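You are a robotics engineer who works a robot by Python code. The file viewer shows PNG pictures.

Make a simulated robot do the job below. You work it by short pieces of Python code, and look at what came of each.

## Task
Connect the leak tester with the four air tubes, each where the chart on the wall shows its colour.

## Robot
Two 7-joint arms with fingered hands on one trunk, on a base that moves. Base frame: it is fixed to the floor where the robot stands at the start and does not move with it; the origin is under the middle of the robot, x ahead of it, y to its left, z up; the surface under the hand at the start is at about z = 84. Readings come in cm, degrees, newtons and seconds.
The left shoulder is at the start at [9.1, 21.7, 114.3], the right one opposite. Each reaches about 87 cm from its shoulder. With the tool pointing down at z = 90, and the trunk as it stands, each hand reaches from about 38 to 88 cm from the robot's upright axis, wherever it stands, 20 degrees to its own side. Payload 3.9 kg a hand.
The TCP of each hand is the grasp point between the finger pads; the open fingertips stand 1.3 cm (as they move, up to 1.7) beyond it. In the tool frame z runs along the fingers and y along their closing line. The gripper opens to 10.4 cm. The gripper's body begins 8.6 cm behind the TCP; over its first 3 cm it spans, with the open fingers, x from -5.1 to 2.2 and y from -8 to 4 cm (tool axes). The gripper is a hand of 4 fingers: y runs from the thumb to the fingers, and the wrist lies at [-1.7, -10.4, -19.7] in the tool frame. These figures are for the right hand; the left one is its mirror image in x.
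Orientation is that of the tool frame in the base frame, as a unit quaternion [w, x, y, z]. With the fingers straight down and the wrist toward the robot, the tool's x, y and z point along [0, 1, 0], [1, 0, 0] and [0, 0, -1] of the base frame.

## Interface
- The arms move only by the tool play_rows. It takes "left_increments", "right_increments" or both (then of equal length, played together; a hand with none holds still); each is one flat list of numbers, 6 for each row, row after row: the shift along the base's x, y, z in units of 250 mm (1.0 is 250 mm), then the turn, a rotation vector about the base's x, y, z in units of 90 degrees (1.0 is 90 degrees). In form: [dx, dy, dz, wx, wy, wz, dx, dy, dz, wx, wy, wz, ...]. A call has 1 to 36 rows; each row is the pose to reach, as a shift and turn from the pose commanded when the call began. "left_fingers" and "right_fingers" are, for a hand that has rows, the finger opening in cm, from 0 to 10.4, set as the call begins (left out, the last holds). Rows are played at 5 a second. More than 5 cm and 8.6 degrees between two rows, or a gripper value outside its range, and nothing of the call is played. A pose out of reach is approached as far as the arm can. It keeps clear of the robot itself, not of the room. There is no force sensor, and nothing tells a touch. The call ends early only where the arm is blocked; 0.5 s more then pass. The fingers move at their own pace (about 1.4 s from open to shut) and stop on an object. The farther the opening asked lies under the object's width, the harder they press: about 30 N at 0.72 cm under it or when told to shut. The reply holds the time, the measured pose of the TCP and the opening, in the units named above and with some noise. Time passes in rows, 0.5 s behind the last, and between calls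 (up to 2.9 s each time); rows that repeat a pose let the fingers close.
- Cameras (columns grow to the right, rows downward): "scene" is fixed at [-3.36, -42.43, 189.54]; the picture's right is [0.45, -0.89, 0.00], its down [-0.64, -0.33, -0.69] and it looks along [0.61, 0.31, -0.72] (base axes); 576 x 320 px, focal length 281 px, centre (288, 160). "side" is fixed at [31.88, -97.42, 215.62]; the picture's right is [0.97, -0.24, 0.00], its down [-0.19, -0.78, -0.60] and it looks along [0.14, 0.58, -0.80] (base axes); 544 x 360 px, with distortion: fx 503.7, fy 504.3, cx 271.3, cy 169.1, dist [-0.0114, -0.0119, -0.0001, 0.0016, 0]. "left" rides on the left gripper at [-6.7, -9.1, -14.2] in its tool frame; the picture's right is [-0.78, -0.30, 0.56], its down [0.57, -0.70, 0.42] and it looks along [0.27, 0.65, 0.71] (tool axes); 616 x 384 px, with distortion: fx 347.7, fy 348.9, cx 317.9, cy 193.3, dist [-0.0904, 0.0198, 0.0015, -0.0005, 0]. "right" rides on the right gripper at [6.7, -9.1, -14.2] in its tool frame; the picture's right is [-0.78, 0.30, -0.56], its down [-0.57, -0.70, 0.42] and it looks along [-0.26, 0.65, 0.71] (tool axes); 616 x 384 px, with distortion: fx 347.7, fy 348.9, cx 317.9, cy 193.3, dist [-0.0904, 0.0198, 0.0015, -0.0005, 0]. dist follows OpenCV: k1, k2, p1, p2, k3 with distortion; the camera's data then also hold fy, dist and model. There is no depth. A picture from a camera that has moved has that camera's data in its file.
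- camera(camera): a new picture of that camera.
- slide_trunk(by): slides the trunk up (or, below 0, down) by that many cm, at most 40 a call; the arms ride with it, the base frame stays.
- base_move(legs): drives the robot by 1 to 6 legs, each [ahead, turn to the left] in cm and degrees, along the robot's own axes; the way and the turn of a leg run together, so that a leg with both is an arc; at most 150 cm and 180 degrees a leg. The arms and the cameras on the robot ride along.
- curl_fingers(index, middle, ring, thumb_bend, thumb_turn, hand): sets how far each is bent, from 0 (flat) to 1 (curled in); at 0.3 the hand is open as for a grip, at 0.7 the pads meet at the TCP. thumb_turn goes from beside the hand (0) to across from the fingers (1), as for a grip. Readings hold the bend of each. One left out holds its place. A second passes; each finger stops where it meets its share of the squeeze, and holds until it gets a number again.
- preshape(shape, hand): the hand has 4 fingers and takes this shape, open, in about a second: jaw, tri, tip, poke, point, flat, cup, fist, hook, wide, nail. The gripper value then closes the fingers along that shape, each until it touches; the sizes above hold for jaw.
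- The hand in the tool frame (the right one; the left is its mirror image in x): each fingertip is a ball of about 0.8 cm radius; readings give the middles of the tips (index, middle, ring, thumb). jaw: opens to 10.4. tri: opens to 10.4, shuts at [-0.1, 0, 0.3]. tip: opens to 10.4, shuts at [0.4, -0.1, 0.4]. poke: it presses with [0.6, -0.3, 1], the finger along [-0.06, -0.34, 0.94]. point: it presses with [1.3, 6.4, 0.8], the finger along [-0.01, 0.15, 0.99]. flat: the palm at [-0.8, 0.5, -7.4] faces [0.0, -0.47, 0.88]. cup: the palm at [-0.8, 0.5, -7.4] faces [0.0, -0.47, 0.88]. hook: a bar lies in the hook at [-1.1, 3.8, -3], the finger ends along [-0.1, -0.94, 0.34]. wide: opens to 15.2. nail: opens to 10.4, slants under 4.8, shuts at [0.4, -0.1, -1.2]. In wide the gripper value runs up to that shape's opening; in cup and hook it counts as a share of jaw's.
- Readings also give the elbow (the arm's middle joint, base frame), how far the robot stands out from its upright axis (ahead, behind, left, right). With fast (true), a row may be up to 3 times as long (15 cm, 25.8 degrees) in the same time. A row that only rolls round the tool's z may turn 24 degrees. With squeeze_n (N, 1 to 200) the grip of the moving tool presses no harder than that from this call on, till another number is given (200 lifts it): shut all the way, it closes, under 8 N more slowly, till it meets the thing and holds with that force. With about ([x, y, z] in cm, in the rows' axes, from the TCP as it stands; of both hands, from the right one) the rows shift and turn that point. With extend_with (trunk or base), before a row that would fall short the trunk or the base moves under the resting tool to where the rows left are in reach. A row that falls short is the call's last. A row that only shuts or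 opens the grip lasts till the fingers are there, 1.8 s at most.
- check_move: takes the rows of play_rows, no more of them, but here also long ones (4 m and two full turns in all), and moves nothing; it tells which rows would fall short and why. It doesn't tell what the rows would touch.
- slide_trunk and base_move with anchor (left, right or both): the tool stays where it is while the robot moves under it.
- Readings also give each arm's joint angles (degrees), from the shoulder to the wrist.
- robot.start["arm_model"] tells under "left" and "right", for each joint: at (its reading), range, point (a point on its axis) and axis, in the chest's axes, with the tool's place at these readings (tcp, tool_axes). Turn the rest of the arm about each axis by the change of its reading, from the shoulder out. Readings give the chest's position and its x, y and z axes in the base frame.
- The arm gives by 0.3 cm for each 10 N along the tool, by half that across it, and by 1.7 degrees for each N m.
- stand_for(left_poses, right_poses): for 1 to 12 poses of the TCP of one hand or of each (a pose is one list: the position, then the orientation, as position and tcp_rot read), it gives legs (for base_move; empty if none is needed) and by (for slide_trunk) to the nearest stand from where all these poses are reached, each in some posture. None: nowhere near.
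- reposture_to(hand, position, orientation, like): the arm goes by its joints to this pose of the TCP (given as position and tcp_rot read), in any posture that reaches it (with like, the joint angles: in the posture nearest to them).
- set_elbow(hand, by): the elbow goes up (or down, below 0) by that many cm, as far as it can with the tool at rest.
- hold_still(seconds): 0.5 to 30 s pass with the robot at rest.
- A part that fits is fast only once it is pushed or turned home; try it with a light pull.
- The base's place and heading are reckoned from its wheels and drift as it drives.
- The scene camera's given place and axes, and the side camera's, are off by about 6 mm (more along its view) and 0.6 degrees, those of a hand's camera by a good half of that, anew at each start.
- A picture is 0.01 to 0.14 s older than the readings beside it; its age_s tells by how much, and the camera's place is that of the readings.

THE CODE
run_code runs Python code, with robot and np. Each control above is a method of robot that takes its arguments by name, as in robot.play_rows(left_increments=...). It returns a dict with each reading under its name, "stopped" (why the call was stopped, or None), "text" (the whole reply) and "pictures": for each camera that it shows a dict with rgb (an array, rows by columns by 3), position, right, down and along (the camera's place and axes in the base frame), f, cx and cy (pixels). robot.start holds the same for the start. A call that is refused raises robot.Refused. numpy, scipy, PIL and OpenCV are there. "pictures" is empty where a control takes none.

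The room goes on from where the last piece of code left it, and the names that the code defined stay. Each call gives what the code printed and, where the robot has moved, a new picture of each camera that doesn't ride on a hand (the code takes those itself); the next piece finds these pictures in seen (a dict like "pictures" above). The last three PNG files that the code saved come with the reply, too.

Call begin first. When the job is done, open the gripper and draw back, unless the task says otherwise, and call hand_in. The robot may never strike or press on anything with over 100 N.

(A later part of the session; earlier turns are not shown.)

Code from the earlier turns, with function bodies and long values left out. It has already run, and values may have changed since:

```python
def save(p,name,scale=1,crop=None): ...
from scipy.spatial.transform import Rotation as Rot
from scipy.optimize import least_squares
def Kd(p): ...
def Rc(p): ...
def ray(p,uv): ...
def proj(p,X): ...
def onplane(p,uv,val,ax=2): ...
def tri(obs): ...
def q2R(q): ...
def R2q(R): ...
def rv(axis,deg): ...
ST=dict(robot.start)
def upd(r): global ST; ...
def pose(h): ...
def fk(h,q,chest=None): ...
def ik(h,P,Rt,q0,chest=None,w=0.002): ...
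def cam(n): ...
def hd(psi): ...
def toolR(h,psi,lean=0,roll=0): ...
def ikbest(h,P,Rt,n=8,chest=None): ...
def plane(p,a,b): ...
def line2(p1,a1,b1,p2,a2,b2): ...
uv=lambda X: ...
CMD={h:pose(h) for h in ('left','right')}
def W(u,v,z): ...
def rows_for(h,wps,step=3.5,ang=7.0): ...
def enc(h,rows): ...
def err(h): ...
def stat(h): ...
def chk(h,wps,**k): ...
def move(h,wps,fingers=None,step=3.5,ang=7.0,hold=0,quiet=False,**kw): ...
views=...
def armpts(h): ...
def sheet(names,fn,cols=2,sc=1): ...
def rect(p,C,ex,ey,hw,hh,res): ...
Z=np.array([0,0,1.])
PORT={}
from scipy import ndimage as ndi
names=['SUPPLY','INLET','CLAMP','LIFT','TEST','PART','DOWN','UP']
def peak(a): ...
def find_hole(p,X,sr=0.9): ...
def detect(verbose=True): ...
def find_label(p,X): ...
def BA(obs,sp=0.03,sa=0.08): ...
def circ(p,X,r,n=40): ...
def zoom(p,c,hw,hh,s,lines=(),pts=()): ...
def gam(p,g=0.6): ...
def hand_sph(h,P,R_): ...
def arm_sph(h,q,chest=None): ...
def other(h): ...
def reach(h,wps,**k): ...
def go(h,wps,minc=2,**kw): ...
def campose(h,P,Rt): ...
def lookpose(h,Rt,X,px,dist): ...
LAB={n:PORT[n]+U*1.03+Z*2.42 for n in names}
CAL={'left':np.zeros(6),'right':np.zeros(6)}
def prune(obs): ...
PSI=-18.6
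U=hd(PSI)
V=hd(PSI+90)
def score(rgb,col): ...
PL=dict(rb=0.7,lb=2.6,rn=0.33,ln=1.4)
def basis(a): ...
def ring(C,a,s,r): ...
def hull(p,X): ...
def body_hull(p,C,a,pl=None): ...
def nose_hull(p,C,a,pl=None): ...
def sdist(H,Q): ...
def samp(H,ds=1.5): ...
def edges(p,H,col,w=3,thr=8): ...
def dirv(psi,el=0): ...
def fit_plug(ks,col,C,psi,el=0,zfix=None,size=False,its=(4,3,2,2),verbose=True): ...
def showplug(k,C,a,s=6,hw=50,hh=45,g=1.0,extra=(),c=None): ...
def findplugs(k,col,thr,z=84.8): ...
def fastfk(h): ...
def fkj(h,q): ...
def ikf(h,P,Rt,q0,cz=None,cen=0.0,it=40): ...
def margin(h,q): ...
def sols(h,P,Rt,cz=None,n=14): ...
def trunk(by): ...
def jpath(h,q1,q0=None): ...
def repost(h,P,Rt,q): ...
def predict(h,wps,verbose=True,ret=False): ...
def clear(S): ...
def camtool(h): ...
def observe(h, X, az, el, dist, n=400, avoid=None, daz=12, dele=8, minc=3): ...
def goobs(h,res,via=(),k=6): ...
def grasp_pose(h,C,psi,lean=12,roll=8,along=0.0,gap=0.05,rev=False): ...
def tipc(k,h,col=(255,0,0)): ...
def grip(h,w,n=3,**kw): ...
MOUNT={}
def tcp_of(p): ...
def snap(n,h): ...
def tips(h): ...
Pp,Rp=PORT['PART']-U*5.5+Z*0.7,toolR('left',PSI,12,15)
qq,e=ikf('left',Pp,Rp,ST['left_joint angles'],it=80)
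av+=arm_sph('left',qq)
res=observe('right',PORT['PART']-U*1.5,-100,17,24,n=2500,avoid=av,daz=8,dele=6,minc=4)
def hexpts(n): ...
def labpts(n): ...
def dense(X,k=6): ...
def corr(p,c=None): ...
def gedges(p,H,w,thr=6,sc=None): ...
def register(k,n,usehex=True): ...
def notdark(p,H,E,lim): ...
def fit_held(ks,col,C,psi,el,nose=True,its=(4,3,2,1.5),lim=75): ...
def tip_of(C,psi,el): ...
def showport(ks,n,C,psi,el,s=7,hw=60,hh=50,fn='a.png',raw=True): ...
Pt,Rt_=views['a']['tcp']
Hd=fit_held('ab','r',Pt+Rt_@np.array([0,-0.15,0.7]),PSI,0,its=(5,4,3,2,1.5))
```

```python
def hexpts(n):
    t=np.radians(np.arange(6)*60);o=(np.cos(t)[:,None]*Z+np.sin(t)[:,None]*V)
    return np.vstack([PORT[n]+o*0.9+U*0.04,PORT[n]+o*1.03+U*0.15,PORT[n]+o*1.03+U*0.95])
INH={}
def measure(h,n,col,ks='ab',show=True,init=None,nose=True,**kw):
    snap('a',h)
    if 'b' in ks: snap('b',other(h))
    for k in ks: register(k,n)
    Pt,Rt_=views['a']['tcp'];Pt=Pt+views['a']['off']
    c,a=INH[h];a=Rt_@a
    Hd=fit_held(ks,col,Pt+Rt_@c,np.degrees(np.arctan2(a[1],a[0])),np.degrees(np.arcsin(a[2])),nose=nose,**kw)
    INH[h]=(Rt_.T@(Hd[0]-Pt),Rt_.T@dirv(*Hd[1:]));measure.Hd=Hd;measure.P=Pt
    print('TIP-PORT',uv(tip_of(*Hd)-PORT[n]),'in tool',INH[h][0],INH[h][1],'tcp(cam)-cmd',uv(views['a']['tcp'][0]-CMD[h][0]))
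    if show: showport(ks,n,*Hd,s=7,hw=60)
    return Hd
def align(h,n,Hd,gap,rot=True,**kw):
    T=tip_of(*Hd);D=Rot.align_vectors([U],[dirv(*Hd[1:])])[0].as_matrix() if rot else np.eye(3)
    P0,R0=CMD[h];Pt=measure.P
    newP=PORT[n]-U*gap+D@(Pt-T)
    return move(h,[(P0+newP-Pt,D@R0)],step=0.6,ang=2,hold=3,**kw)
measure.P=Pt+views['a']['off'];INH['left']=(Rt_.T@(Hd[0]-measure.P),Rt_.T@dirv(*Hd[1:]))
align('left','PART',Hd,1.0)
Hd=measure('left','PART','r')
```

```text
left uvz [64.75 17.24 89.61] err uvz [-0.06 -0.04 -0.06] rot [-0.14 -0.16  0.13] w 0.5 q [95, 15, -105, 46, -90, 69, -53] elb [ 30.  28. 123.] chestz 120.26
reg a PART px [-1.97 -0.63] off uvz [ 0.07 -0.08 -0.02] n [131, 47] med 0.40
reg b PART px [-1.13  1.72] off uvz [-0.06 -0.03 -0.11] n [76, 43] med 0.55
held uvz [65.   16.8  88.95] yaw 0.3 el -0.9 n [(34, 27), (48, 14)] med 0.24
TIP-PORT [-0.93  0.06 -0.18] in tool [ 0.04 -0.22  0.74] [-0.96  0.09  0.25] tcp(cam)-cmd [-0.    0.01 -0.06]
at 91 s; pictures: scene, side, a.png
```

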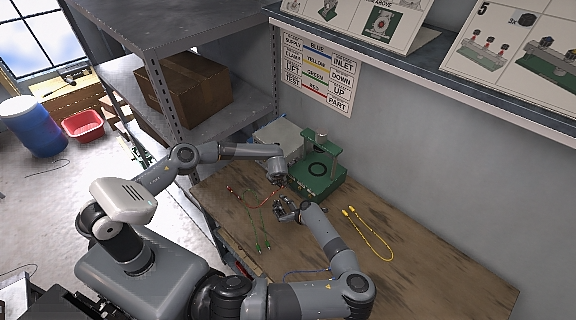

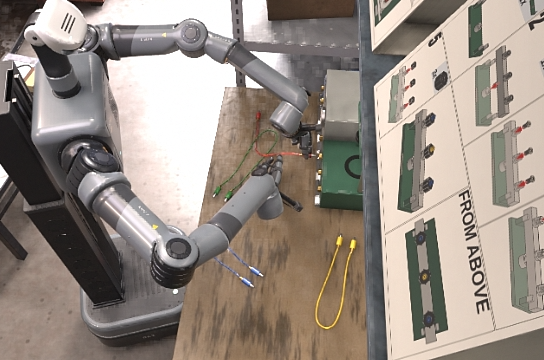

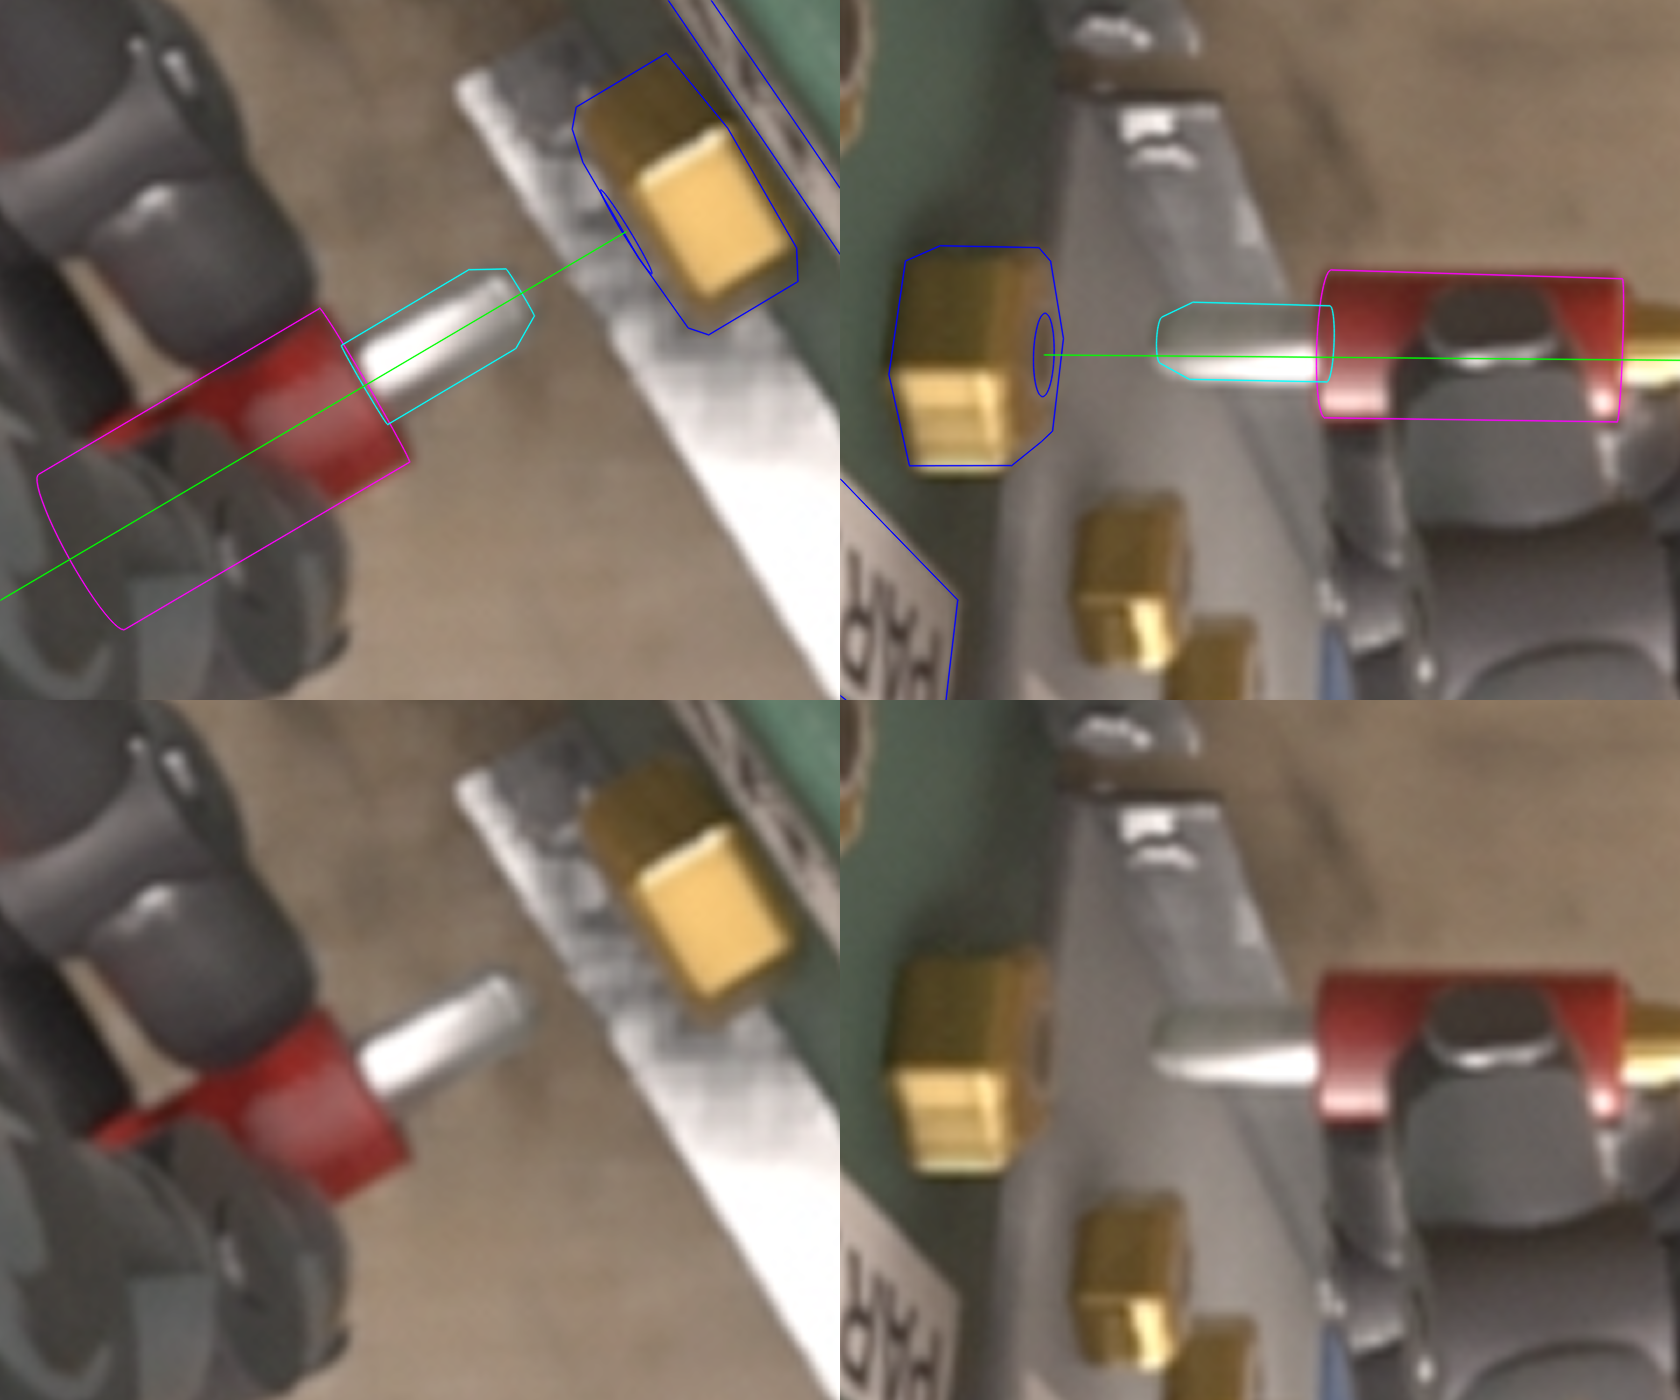

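```python
align('left','PART',Hd,0.3,rot=False)
Hd=measure('left','PART','r')
```

```text
left uvz [65.45 17.11 89.81] err uvz [ 0.01 -0.11 -0.04] rot [-0.14 -0.16  0.13] w 0.5 q [95, 14, -105, 44, -90, 69, -55] elb [ 30.  28. 123.] chestz 120.26
reg a PART px [ 2.44 -1.87] off uvz [-0.17 -0.02 -0.01] n [117, 53] med 0.63
reg b PART px [-0.74  1.99] off uvz [-0.04 -0.04 -0.12] n [73, 36] med 0.49
held uvz [65.65 16.7  89.1 ] yaw 0.1 el -0.5 n [(34, 21), (52, 16)] med 0.25
TIP-PORT [-0.28 -0.06 -0.01] in tool [ 0.   -0.18  0.83] [-0.97  0.09  0.24] tcp(cam)-cmd [ 0.2  -0.11 -0.02]
at 93 s; pictures: scene, side, a.png
```

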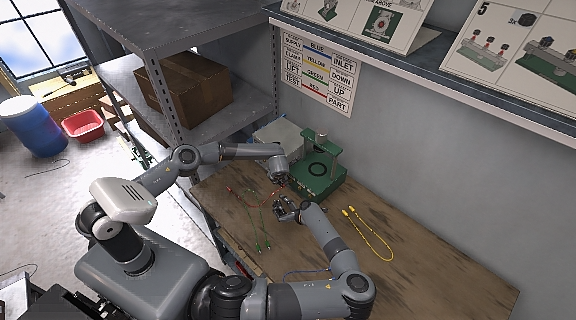

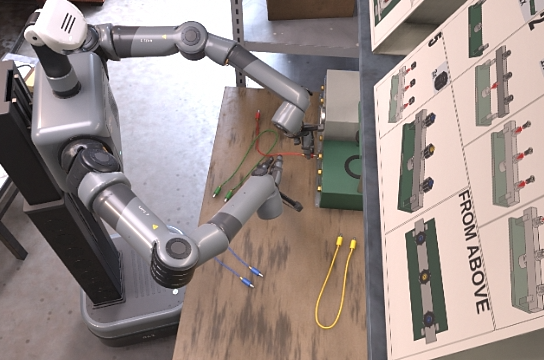

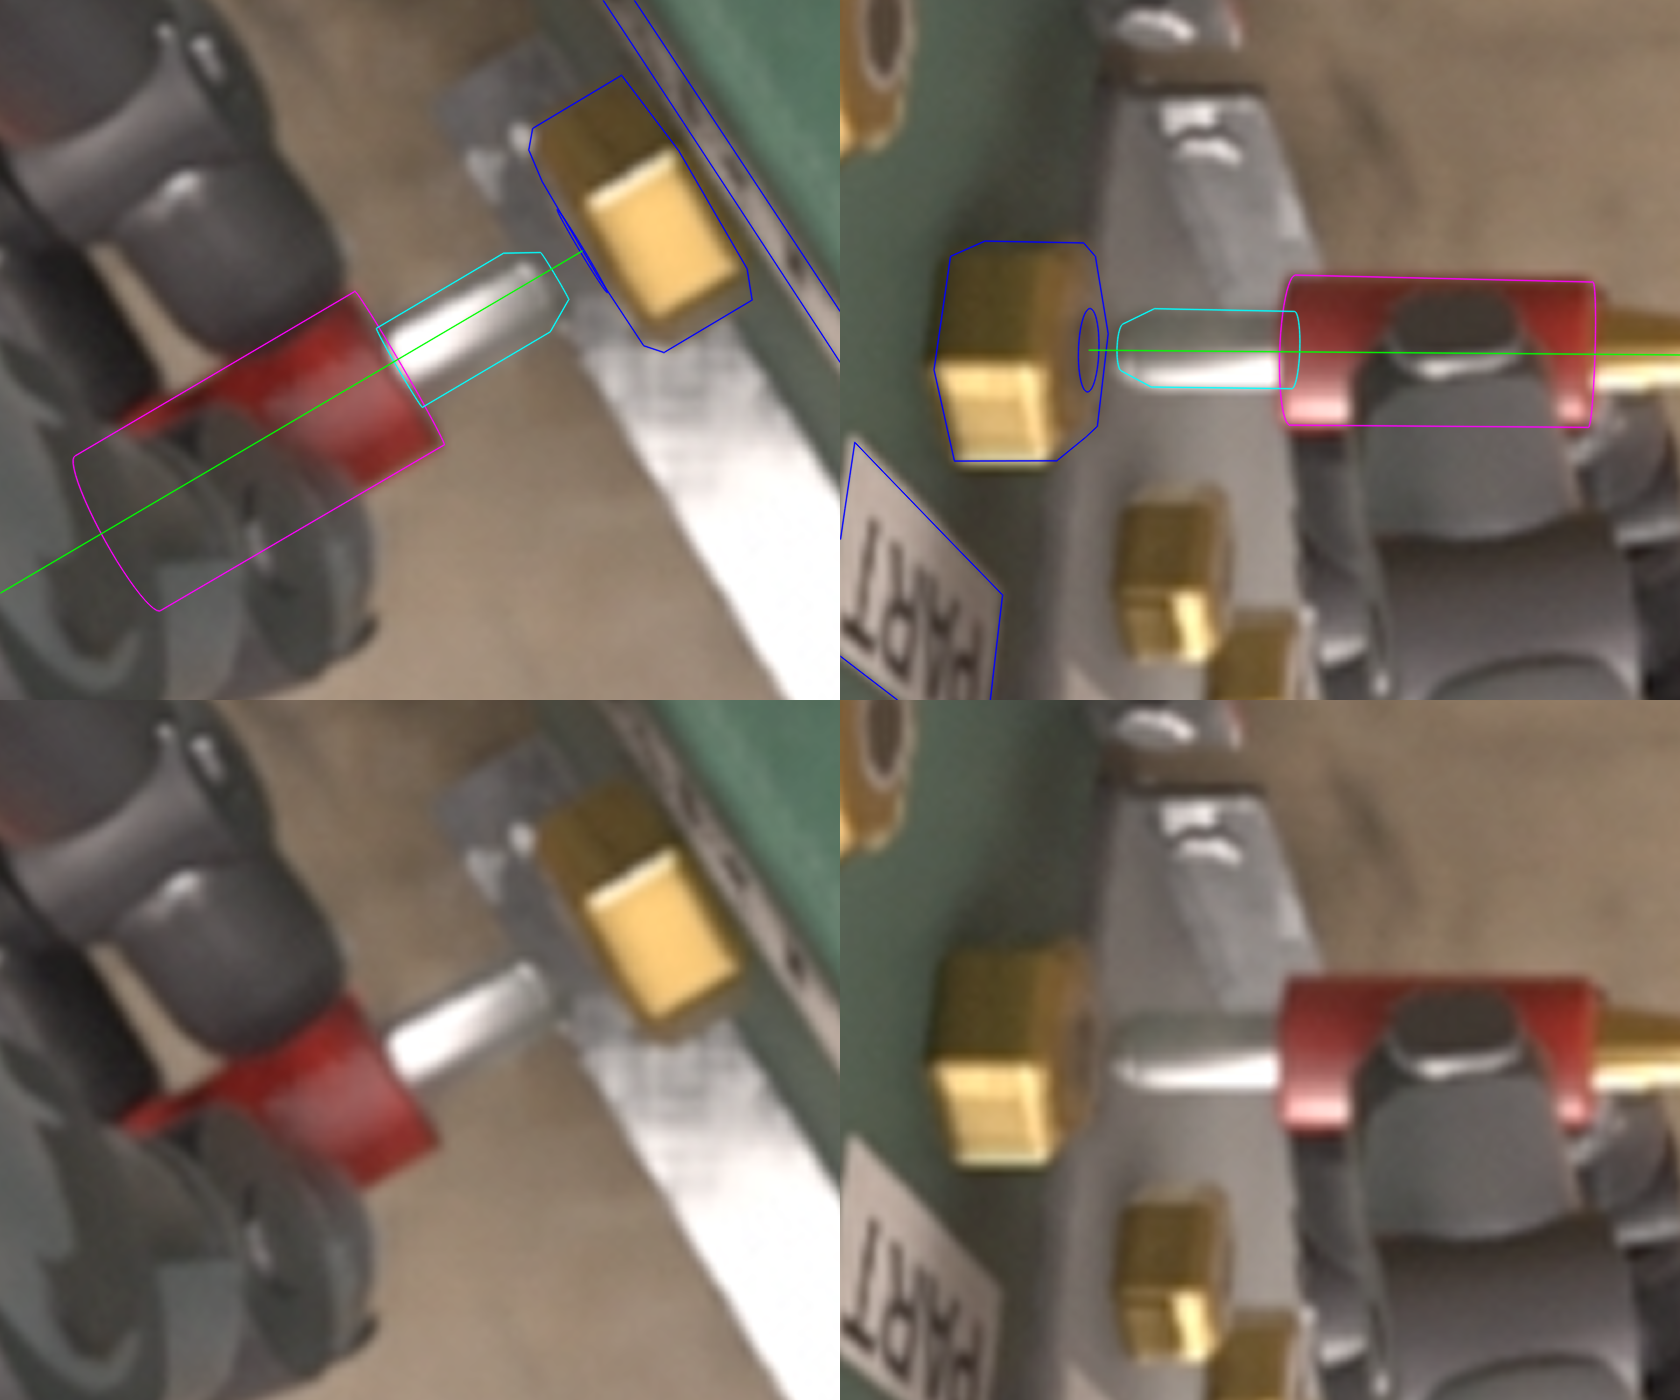

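```python
def nudge(h,du=0,dv=0,dz=0,step=0.25,hold=2,**kw):
    return move(h,[(CMD[h][0]+W(du,dv,dz),CMD[h][1])],step=step,hold=hold,**kw)
nudge('left',0.9,0.05,0.02)
Hd=measure('left','PART','r',nose=False,its=(2.5,2,1.5));print(ST['left_fingertips'])
```

```text
left uvz [66.32 17.25 89.88] err uvz [-0.02 -0.02  0.01] rot [-0.12 -0.27  0.15] w 0.49 q [94, 12, -105, 39, -90, 69, -57] elb [ 30.  27. 122.] chestz 120.26
reg a PART px [-0.01  0.94] off uvz [0.03 0.04 0.01] n [117, 60] med 0.52
reg b PART px [-0.94  1.81] off uvz [-0.05 -0.03 -0.11] n [74, 45] med 0.41
held uvz [66.39 16.63 88.81] yaw 1.0 el 6.0 n [(11, 0), (49, 0)] med 0.16
TIP-PORT [ 0.44 -0.08  0.  ] in tool [ 0.24 -0.17  1.22] [-0.99  0.07  0.13] tcp(cam)-cmd [-0.02 -0.2   0.08]
[[-0.72, 0.72, 0.42], [1.15, 0.72, 0.3], [2.9, -0.55, -6.01], [-0.09, -1.22, 0.18]]
at 94 s; pictures: scene, side, a.png
```

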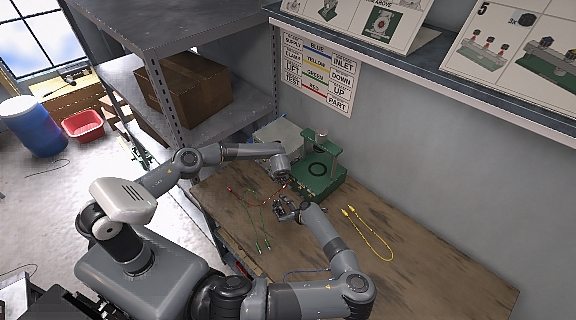

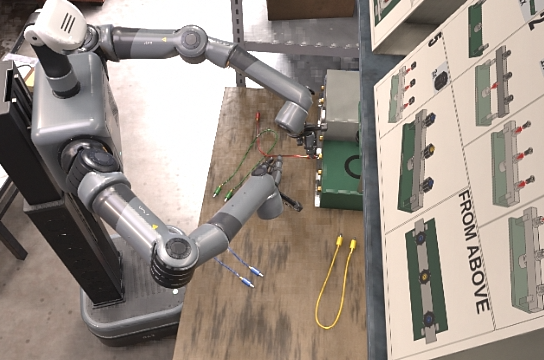

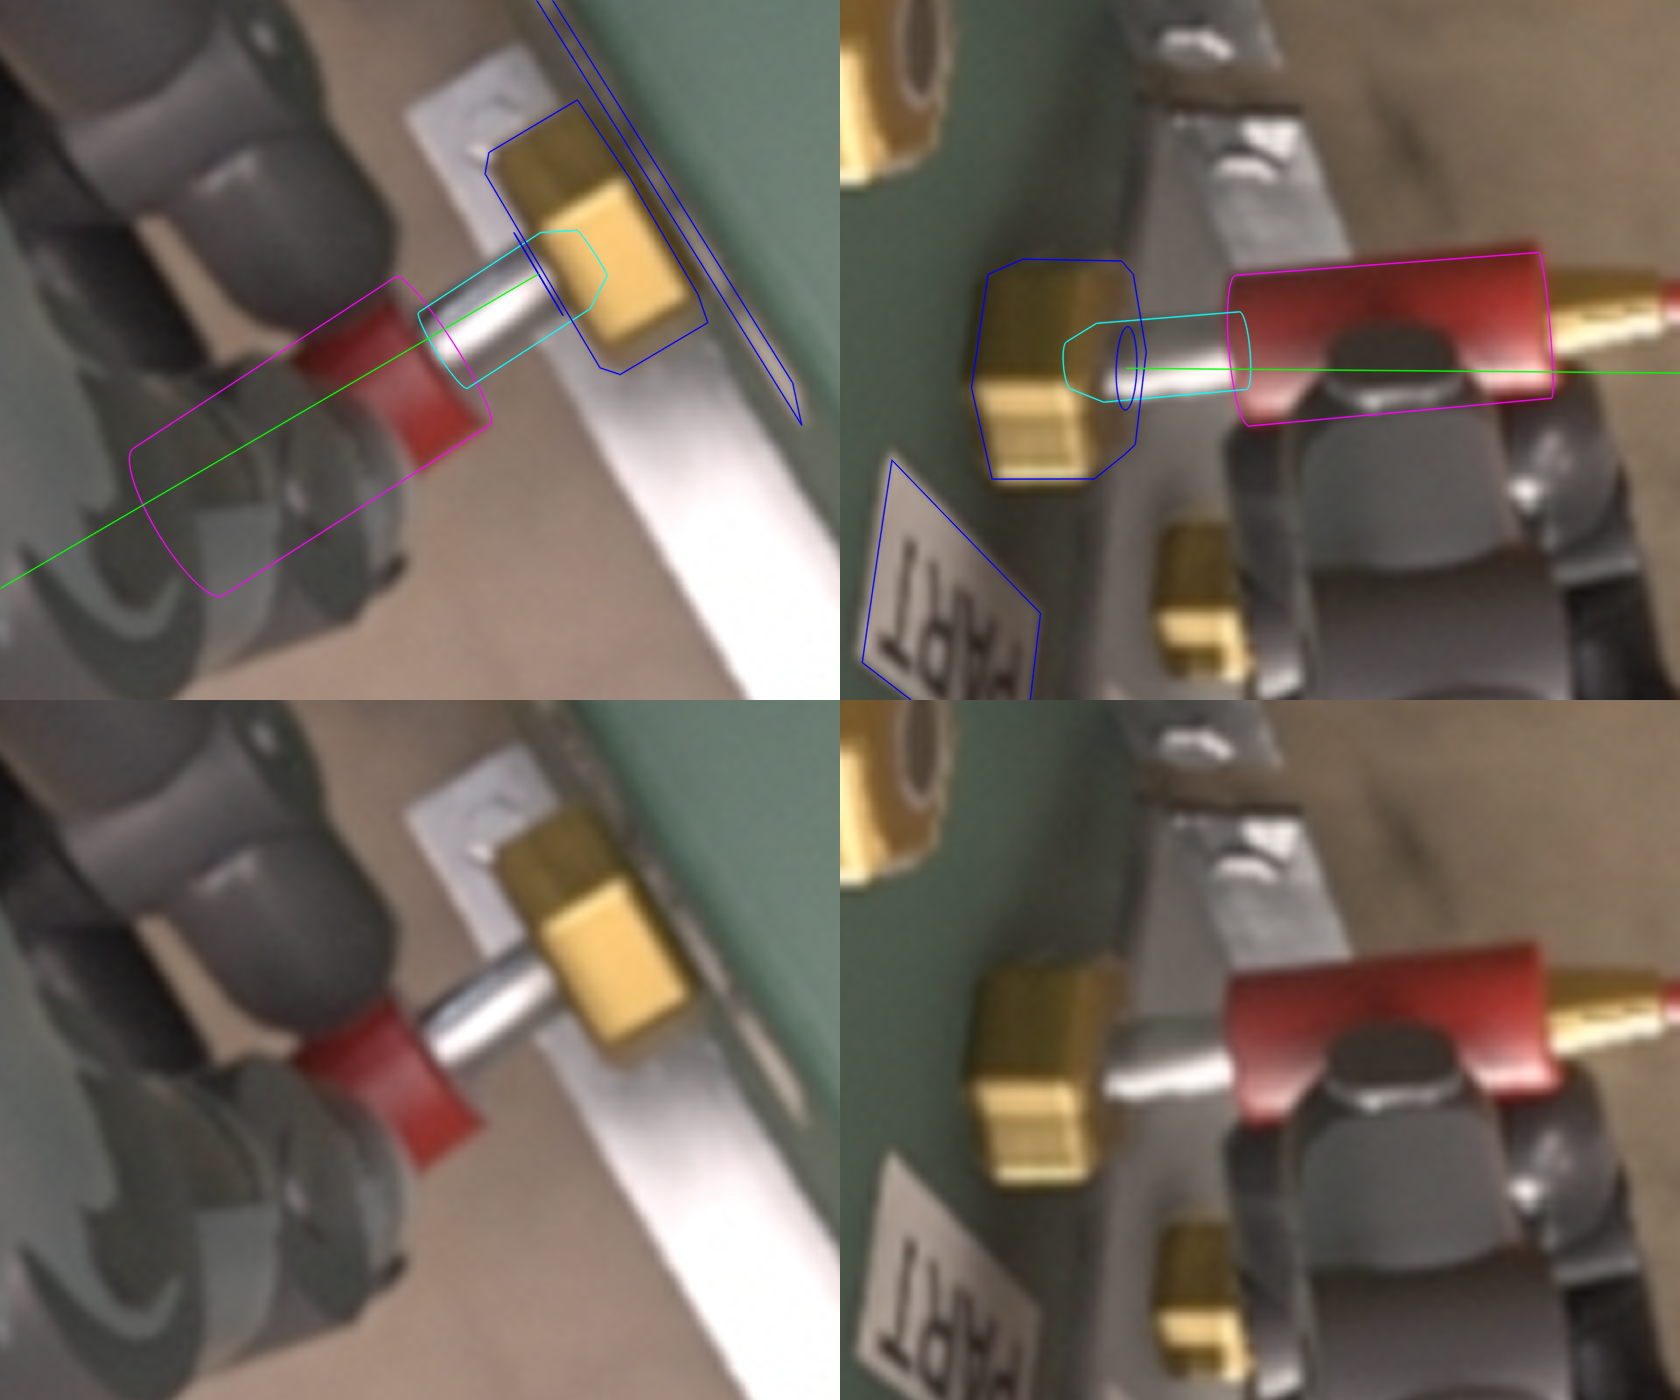

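```python
d=uv(tip_of(*Hd)-PORT['PART'])[0]
align('left','PART',Hd,-d)
Hd=measure('left','PART','r',nose=False,its=(2.5,2,1.5));print(ST['left_fingertips'])
```

```text
left uvz [66.4  17.38 90.2 ] err uvz [-0.06 -0.02  0.06] rot [-0.2   0.11 -0.08] w 0.0 q [93, 6, -103, 26, -86, 75, -69] elb [ 31.  24. 120.] chestz 120.26
reg a PART px [-1.45 -1.52] off uvz [ 0.02 -0.11 -0.03] n [86, 42] med 0.20
reg b PART px [-0.96  1.6 ] off uvz [-0.05 -0.02 -0.1 ] n [70, 45] med 0.54
held uvz [66.32 16.63 88.81] yaw 0.0 el 7.4 n [(20, 0), (52, 0)] med 0.32
TIP-PORT [ 0.36 -0.12  0.07] in tool [ 0.31 -0.24  1.47] [-1.    0.04  0.  ] tcp(cam)-cmd [-0.02 -0.03  0.07]
[[-0.78, 0.51, 0.38], [1.06, 0.38, 0.2], [2.94, -0.7, -5.52], [0.01, -0.59, 0.29]]
at 96 s; pictures: scene, side, a.png
```

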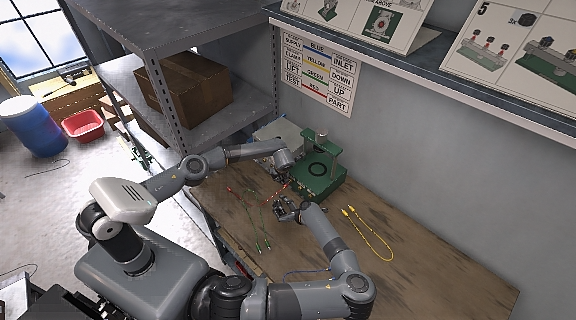

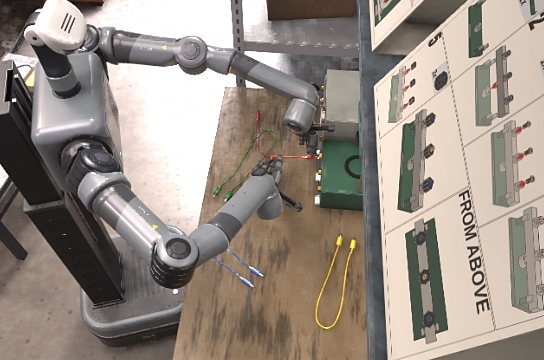

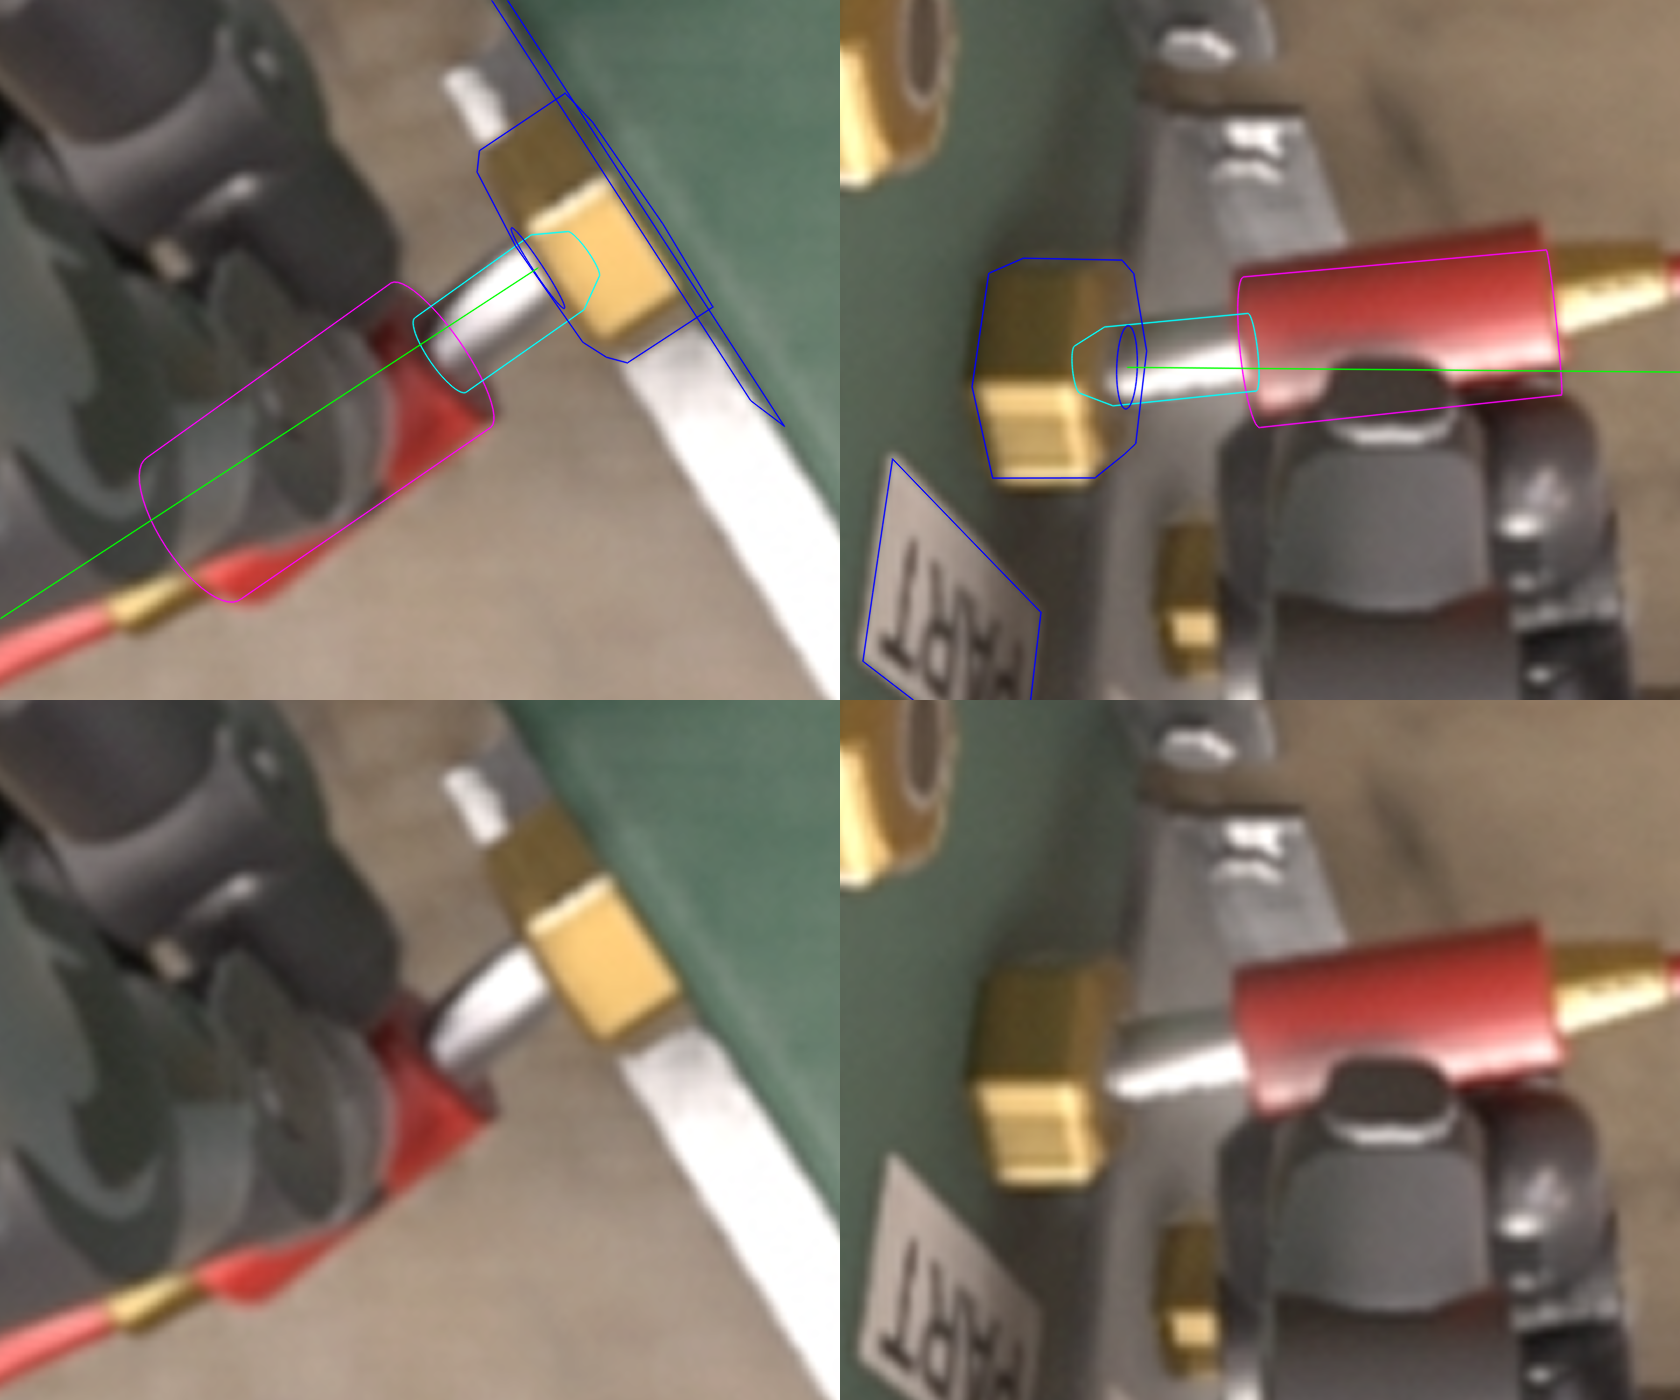

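```python
grip('left',2.5,4)
Hd=measure('left','PART','r',nose=False,its=(4,3,2,1.5))
```

```text
left uvz [66.41 17.39 90.16] err uvz [-0.05 -0.01  0.02] rot [-0.08  0.11 -0.19] w 2.48 q [93, 6, -103, 26, -86, 75, -69] elb [ 31.  25. 121.] chestz 120.26
[[-0.98, 2.03, 0.46], [1.04, 1.97, 0.38], [2.99, -0.71, -5.32], [-0.02, -2.09, 0.31]] [0.6, 0.6, 0.95, 0.6, 1.0]
reg a PART px [0.19 4.68] off uvz [0.13 0.21 0.04] n [73, 35] med 0.34
reg b PART px [-1.16  1.48] off uvz [-0.06 -0.02 -0.09] n [71, 47] med 0.50
held uvz [66.35 16.99 88.58] yaw 3.4 el 7.2 n [(39, 0), (62, 0)] med 0.18
TIP-PORT [ 0.39  0.39 -0.17] in tool [ 0.44 -0.15  1.69] [-1.    0.1  -0.01] tcp(cam)-cmd [-0.   -0.02  0.03]
at 98 s; pictures: scene, side, a.png
```

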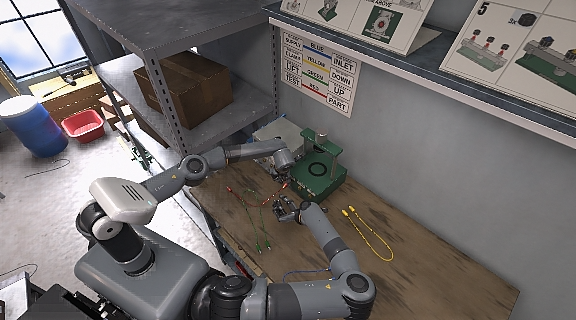

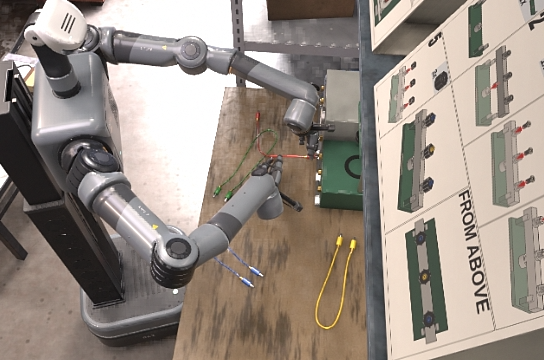

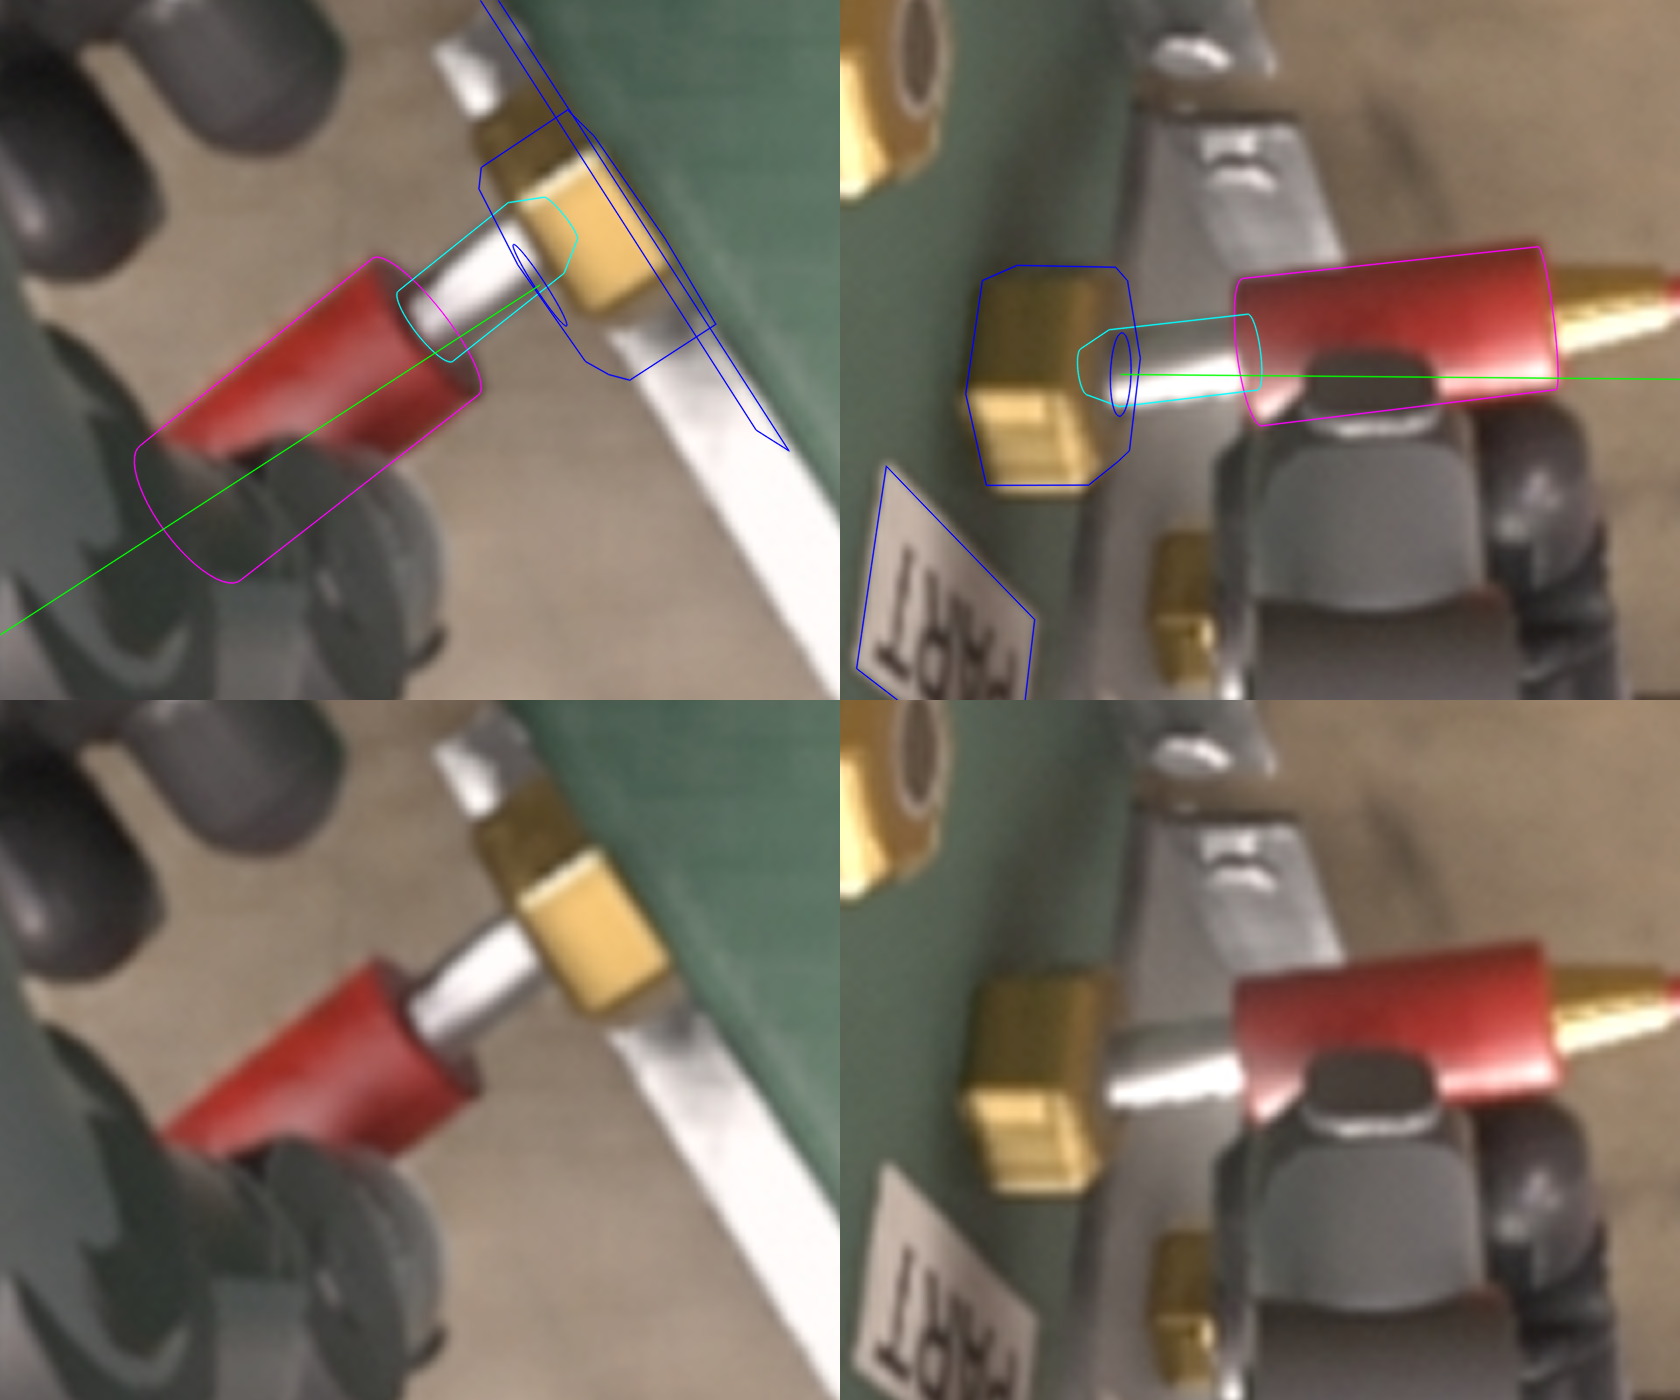

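```python
def regrasp_pose(h,C,a,lean=8,roll=15,g=(-0.05,0,0.3)):
    s=1 if h=='right' else -1
    D=Rot.align_vectors([a],[U])[0].as_matrix();Rt=D@toolR(h,PSI,lean,roll)
    return C-Rt@(np.array(g)*[s,1,1]),Rt
a=dirv(PSI+3,7);C=PORT['PART']+U*0.38-a*2.68
P,Rt=regrasp_pose('left',C,a)
move('left',[(P,Rt)],step=0.5,ang=3,hold=2)
INH['left']=(Rt.T@(C-P),Rt.T@a)
def register(k,n):
    views[k]['off']=np.zeros(3);p=corr(views[k]);d_=LAB[n]-p['position'];graz=np.degrees(np.arcsin(d_@U/np.linalg.norm(d_)))
    Hs=[hull(p,hexpts(n))]+([hull(p,dense(labpts(n)))] if graz>7 else [])
    img=p['rgb'].astype(np.float32);gx=ndi.gaussian_filter(img,(0.8,0.8,0),order=(0,1,0));gy=ndi.gaussian_filter(img,(0.8,0.8,0),order=(1,0,0))
    QN=[samp(H) for H in Hs];Q=np.vstack([a for a,b in QN]);N=np.vstack([b for a,b in QN]);best=(-1,None)
    for dx in np.arange(-4.5,4.6,0.75):
        for dy in np.arange(-4.5,4.6,0.75):
            X=np.clip(np.round(Q+[dx,dy]).astype(int),0,[615,383])
            g=np.linalg.norm(gx[X[:,1],X[:,0]]*N[:,:1]+gy[X[:,1],X[:,0]]*N[:,1:],axis=1);s=np.minimum(g,15).mean()-0.05*(dx*dx+dy*dy)
            if s>best[0]: best=(s,np.array([dx,dy]))
    d=best[1]
    for w in (2,1.5):
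        E=[gedges(p,H+d,w,4) for H in Hs]
        if not sum(len(e) for e in E): print('reg failed',k);return
        s=least_squares(lambda d:np.concatenate([sdist(H+d,e)*wt for H,e,wt in zip(Hs,E,(1,0.6)) if len(e)]+[d*0.15]),d,loss='soft_l1',f_scale=0.5);d=s.x
    X=PORT[n];o,v=ray(p,proj(p,X)+d);off=X-(o+v*np.linalg.norm(X-o));views[k]['off']=off
    print('reg',k,n,'graz %.0f'%graz,'px',d,'off uvz',uv(off),'n',[len(e) for e in E],'med %.2f'%np.median(np.abs(s.fun)))
Hd=measure('left','PART','r',nose=False,its=(4,3,2,1.5))
```

```text
left uvz [66.39 16.64 89.06] err uvz [ 0.09 -0.06  0.01] rot [-0.18  0.1  -0.12] w 2.48 q [93, 8, -105, 34, -89, 72, -53] elb [ 31.  25. 121.] chestz 120.26
reg a PART graz 1 px [ 0.46 -0.51] off uvz [-0.03 -0.01 -0.  ] n [68] med 0.59
reg b PART graz 15 px [-0.5   2.41] off uvz [-0.02 -0.05 -0.14] n [49, 74] med 0.25
held uvz [66.37 16.65 88.59] yaw 3.3 el 6.4 n [(54, 0), (23, 0)] med 0.23
TIP-PORT [ 0.41  0.05 -0.19] in tool [0.16 0.18 0.4 ] [-0.99  0.01  0.15] tcp(cam)-cmd [ 0.15 -0.09  0.01]
at 99 s; pictures: scene, side, a.png
```

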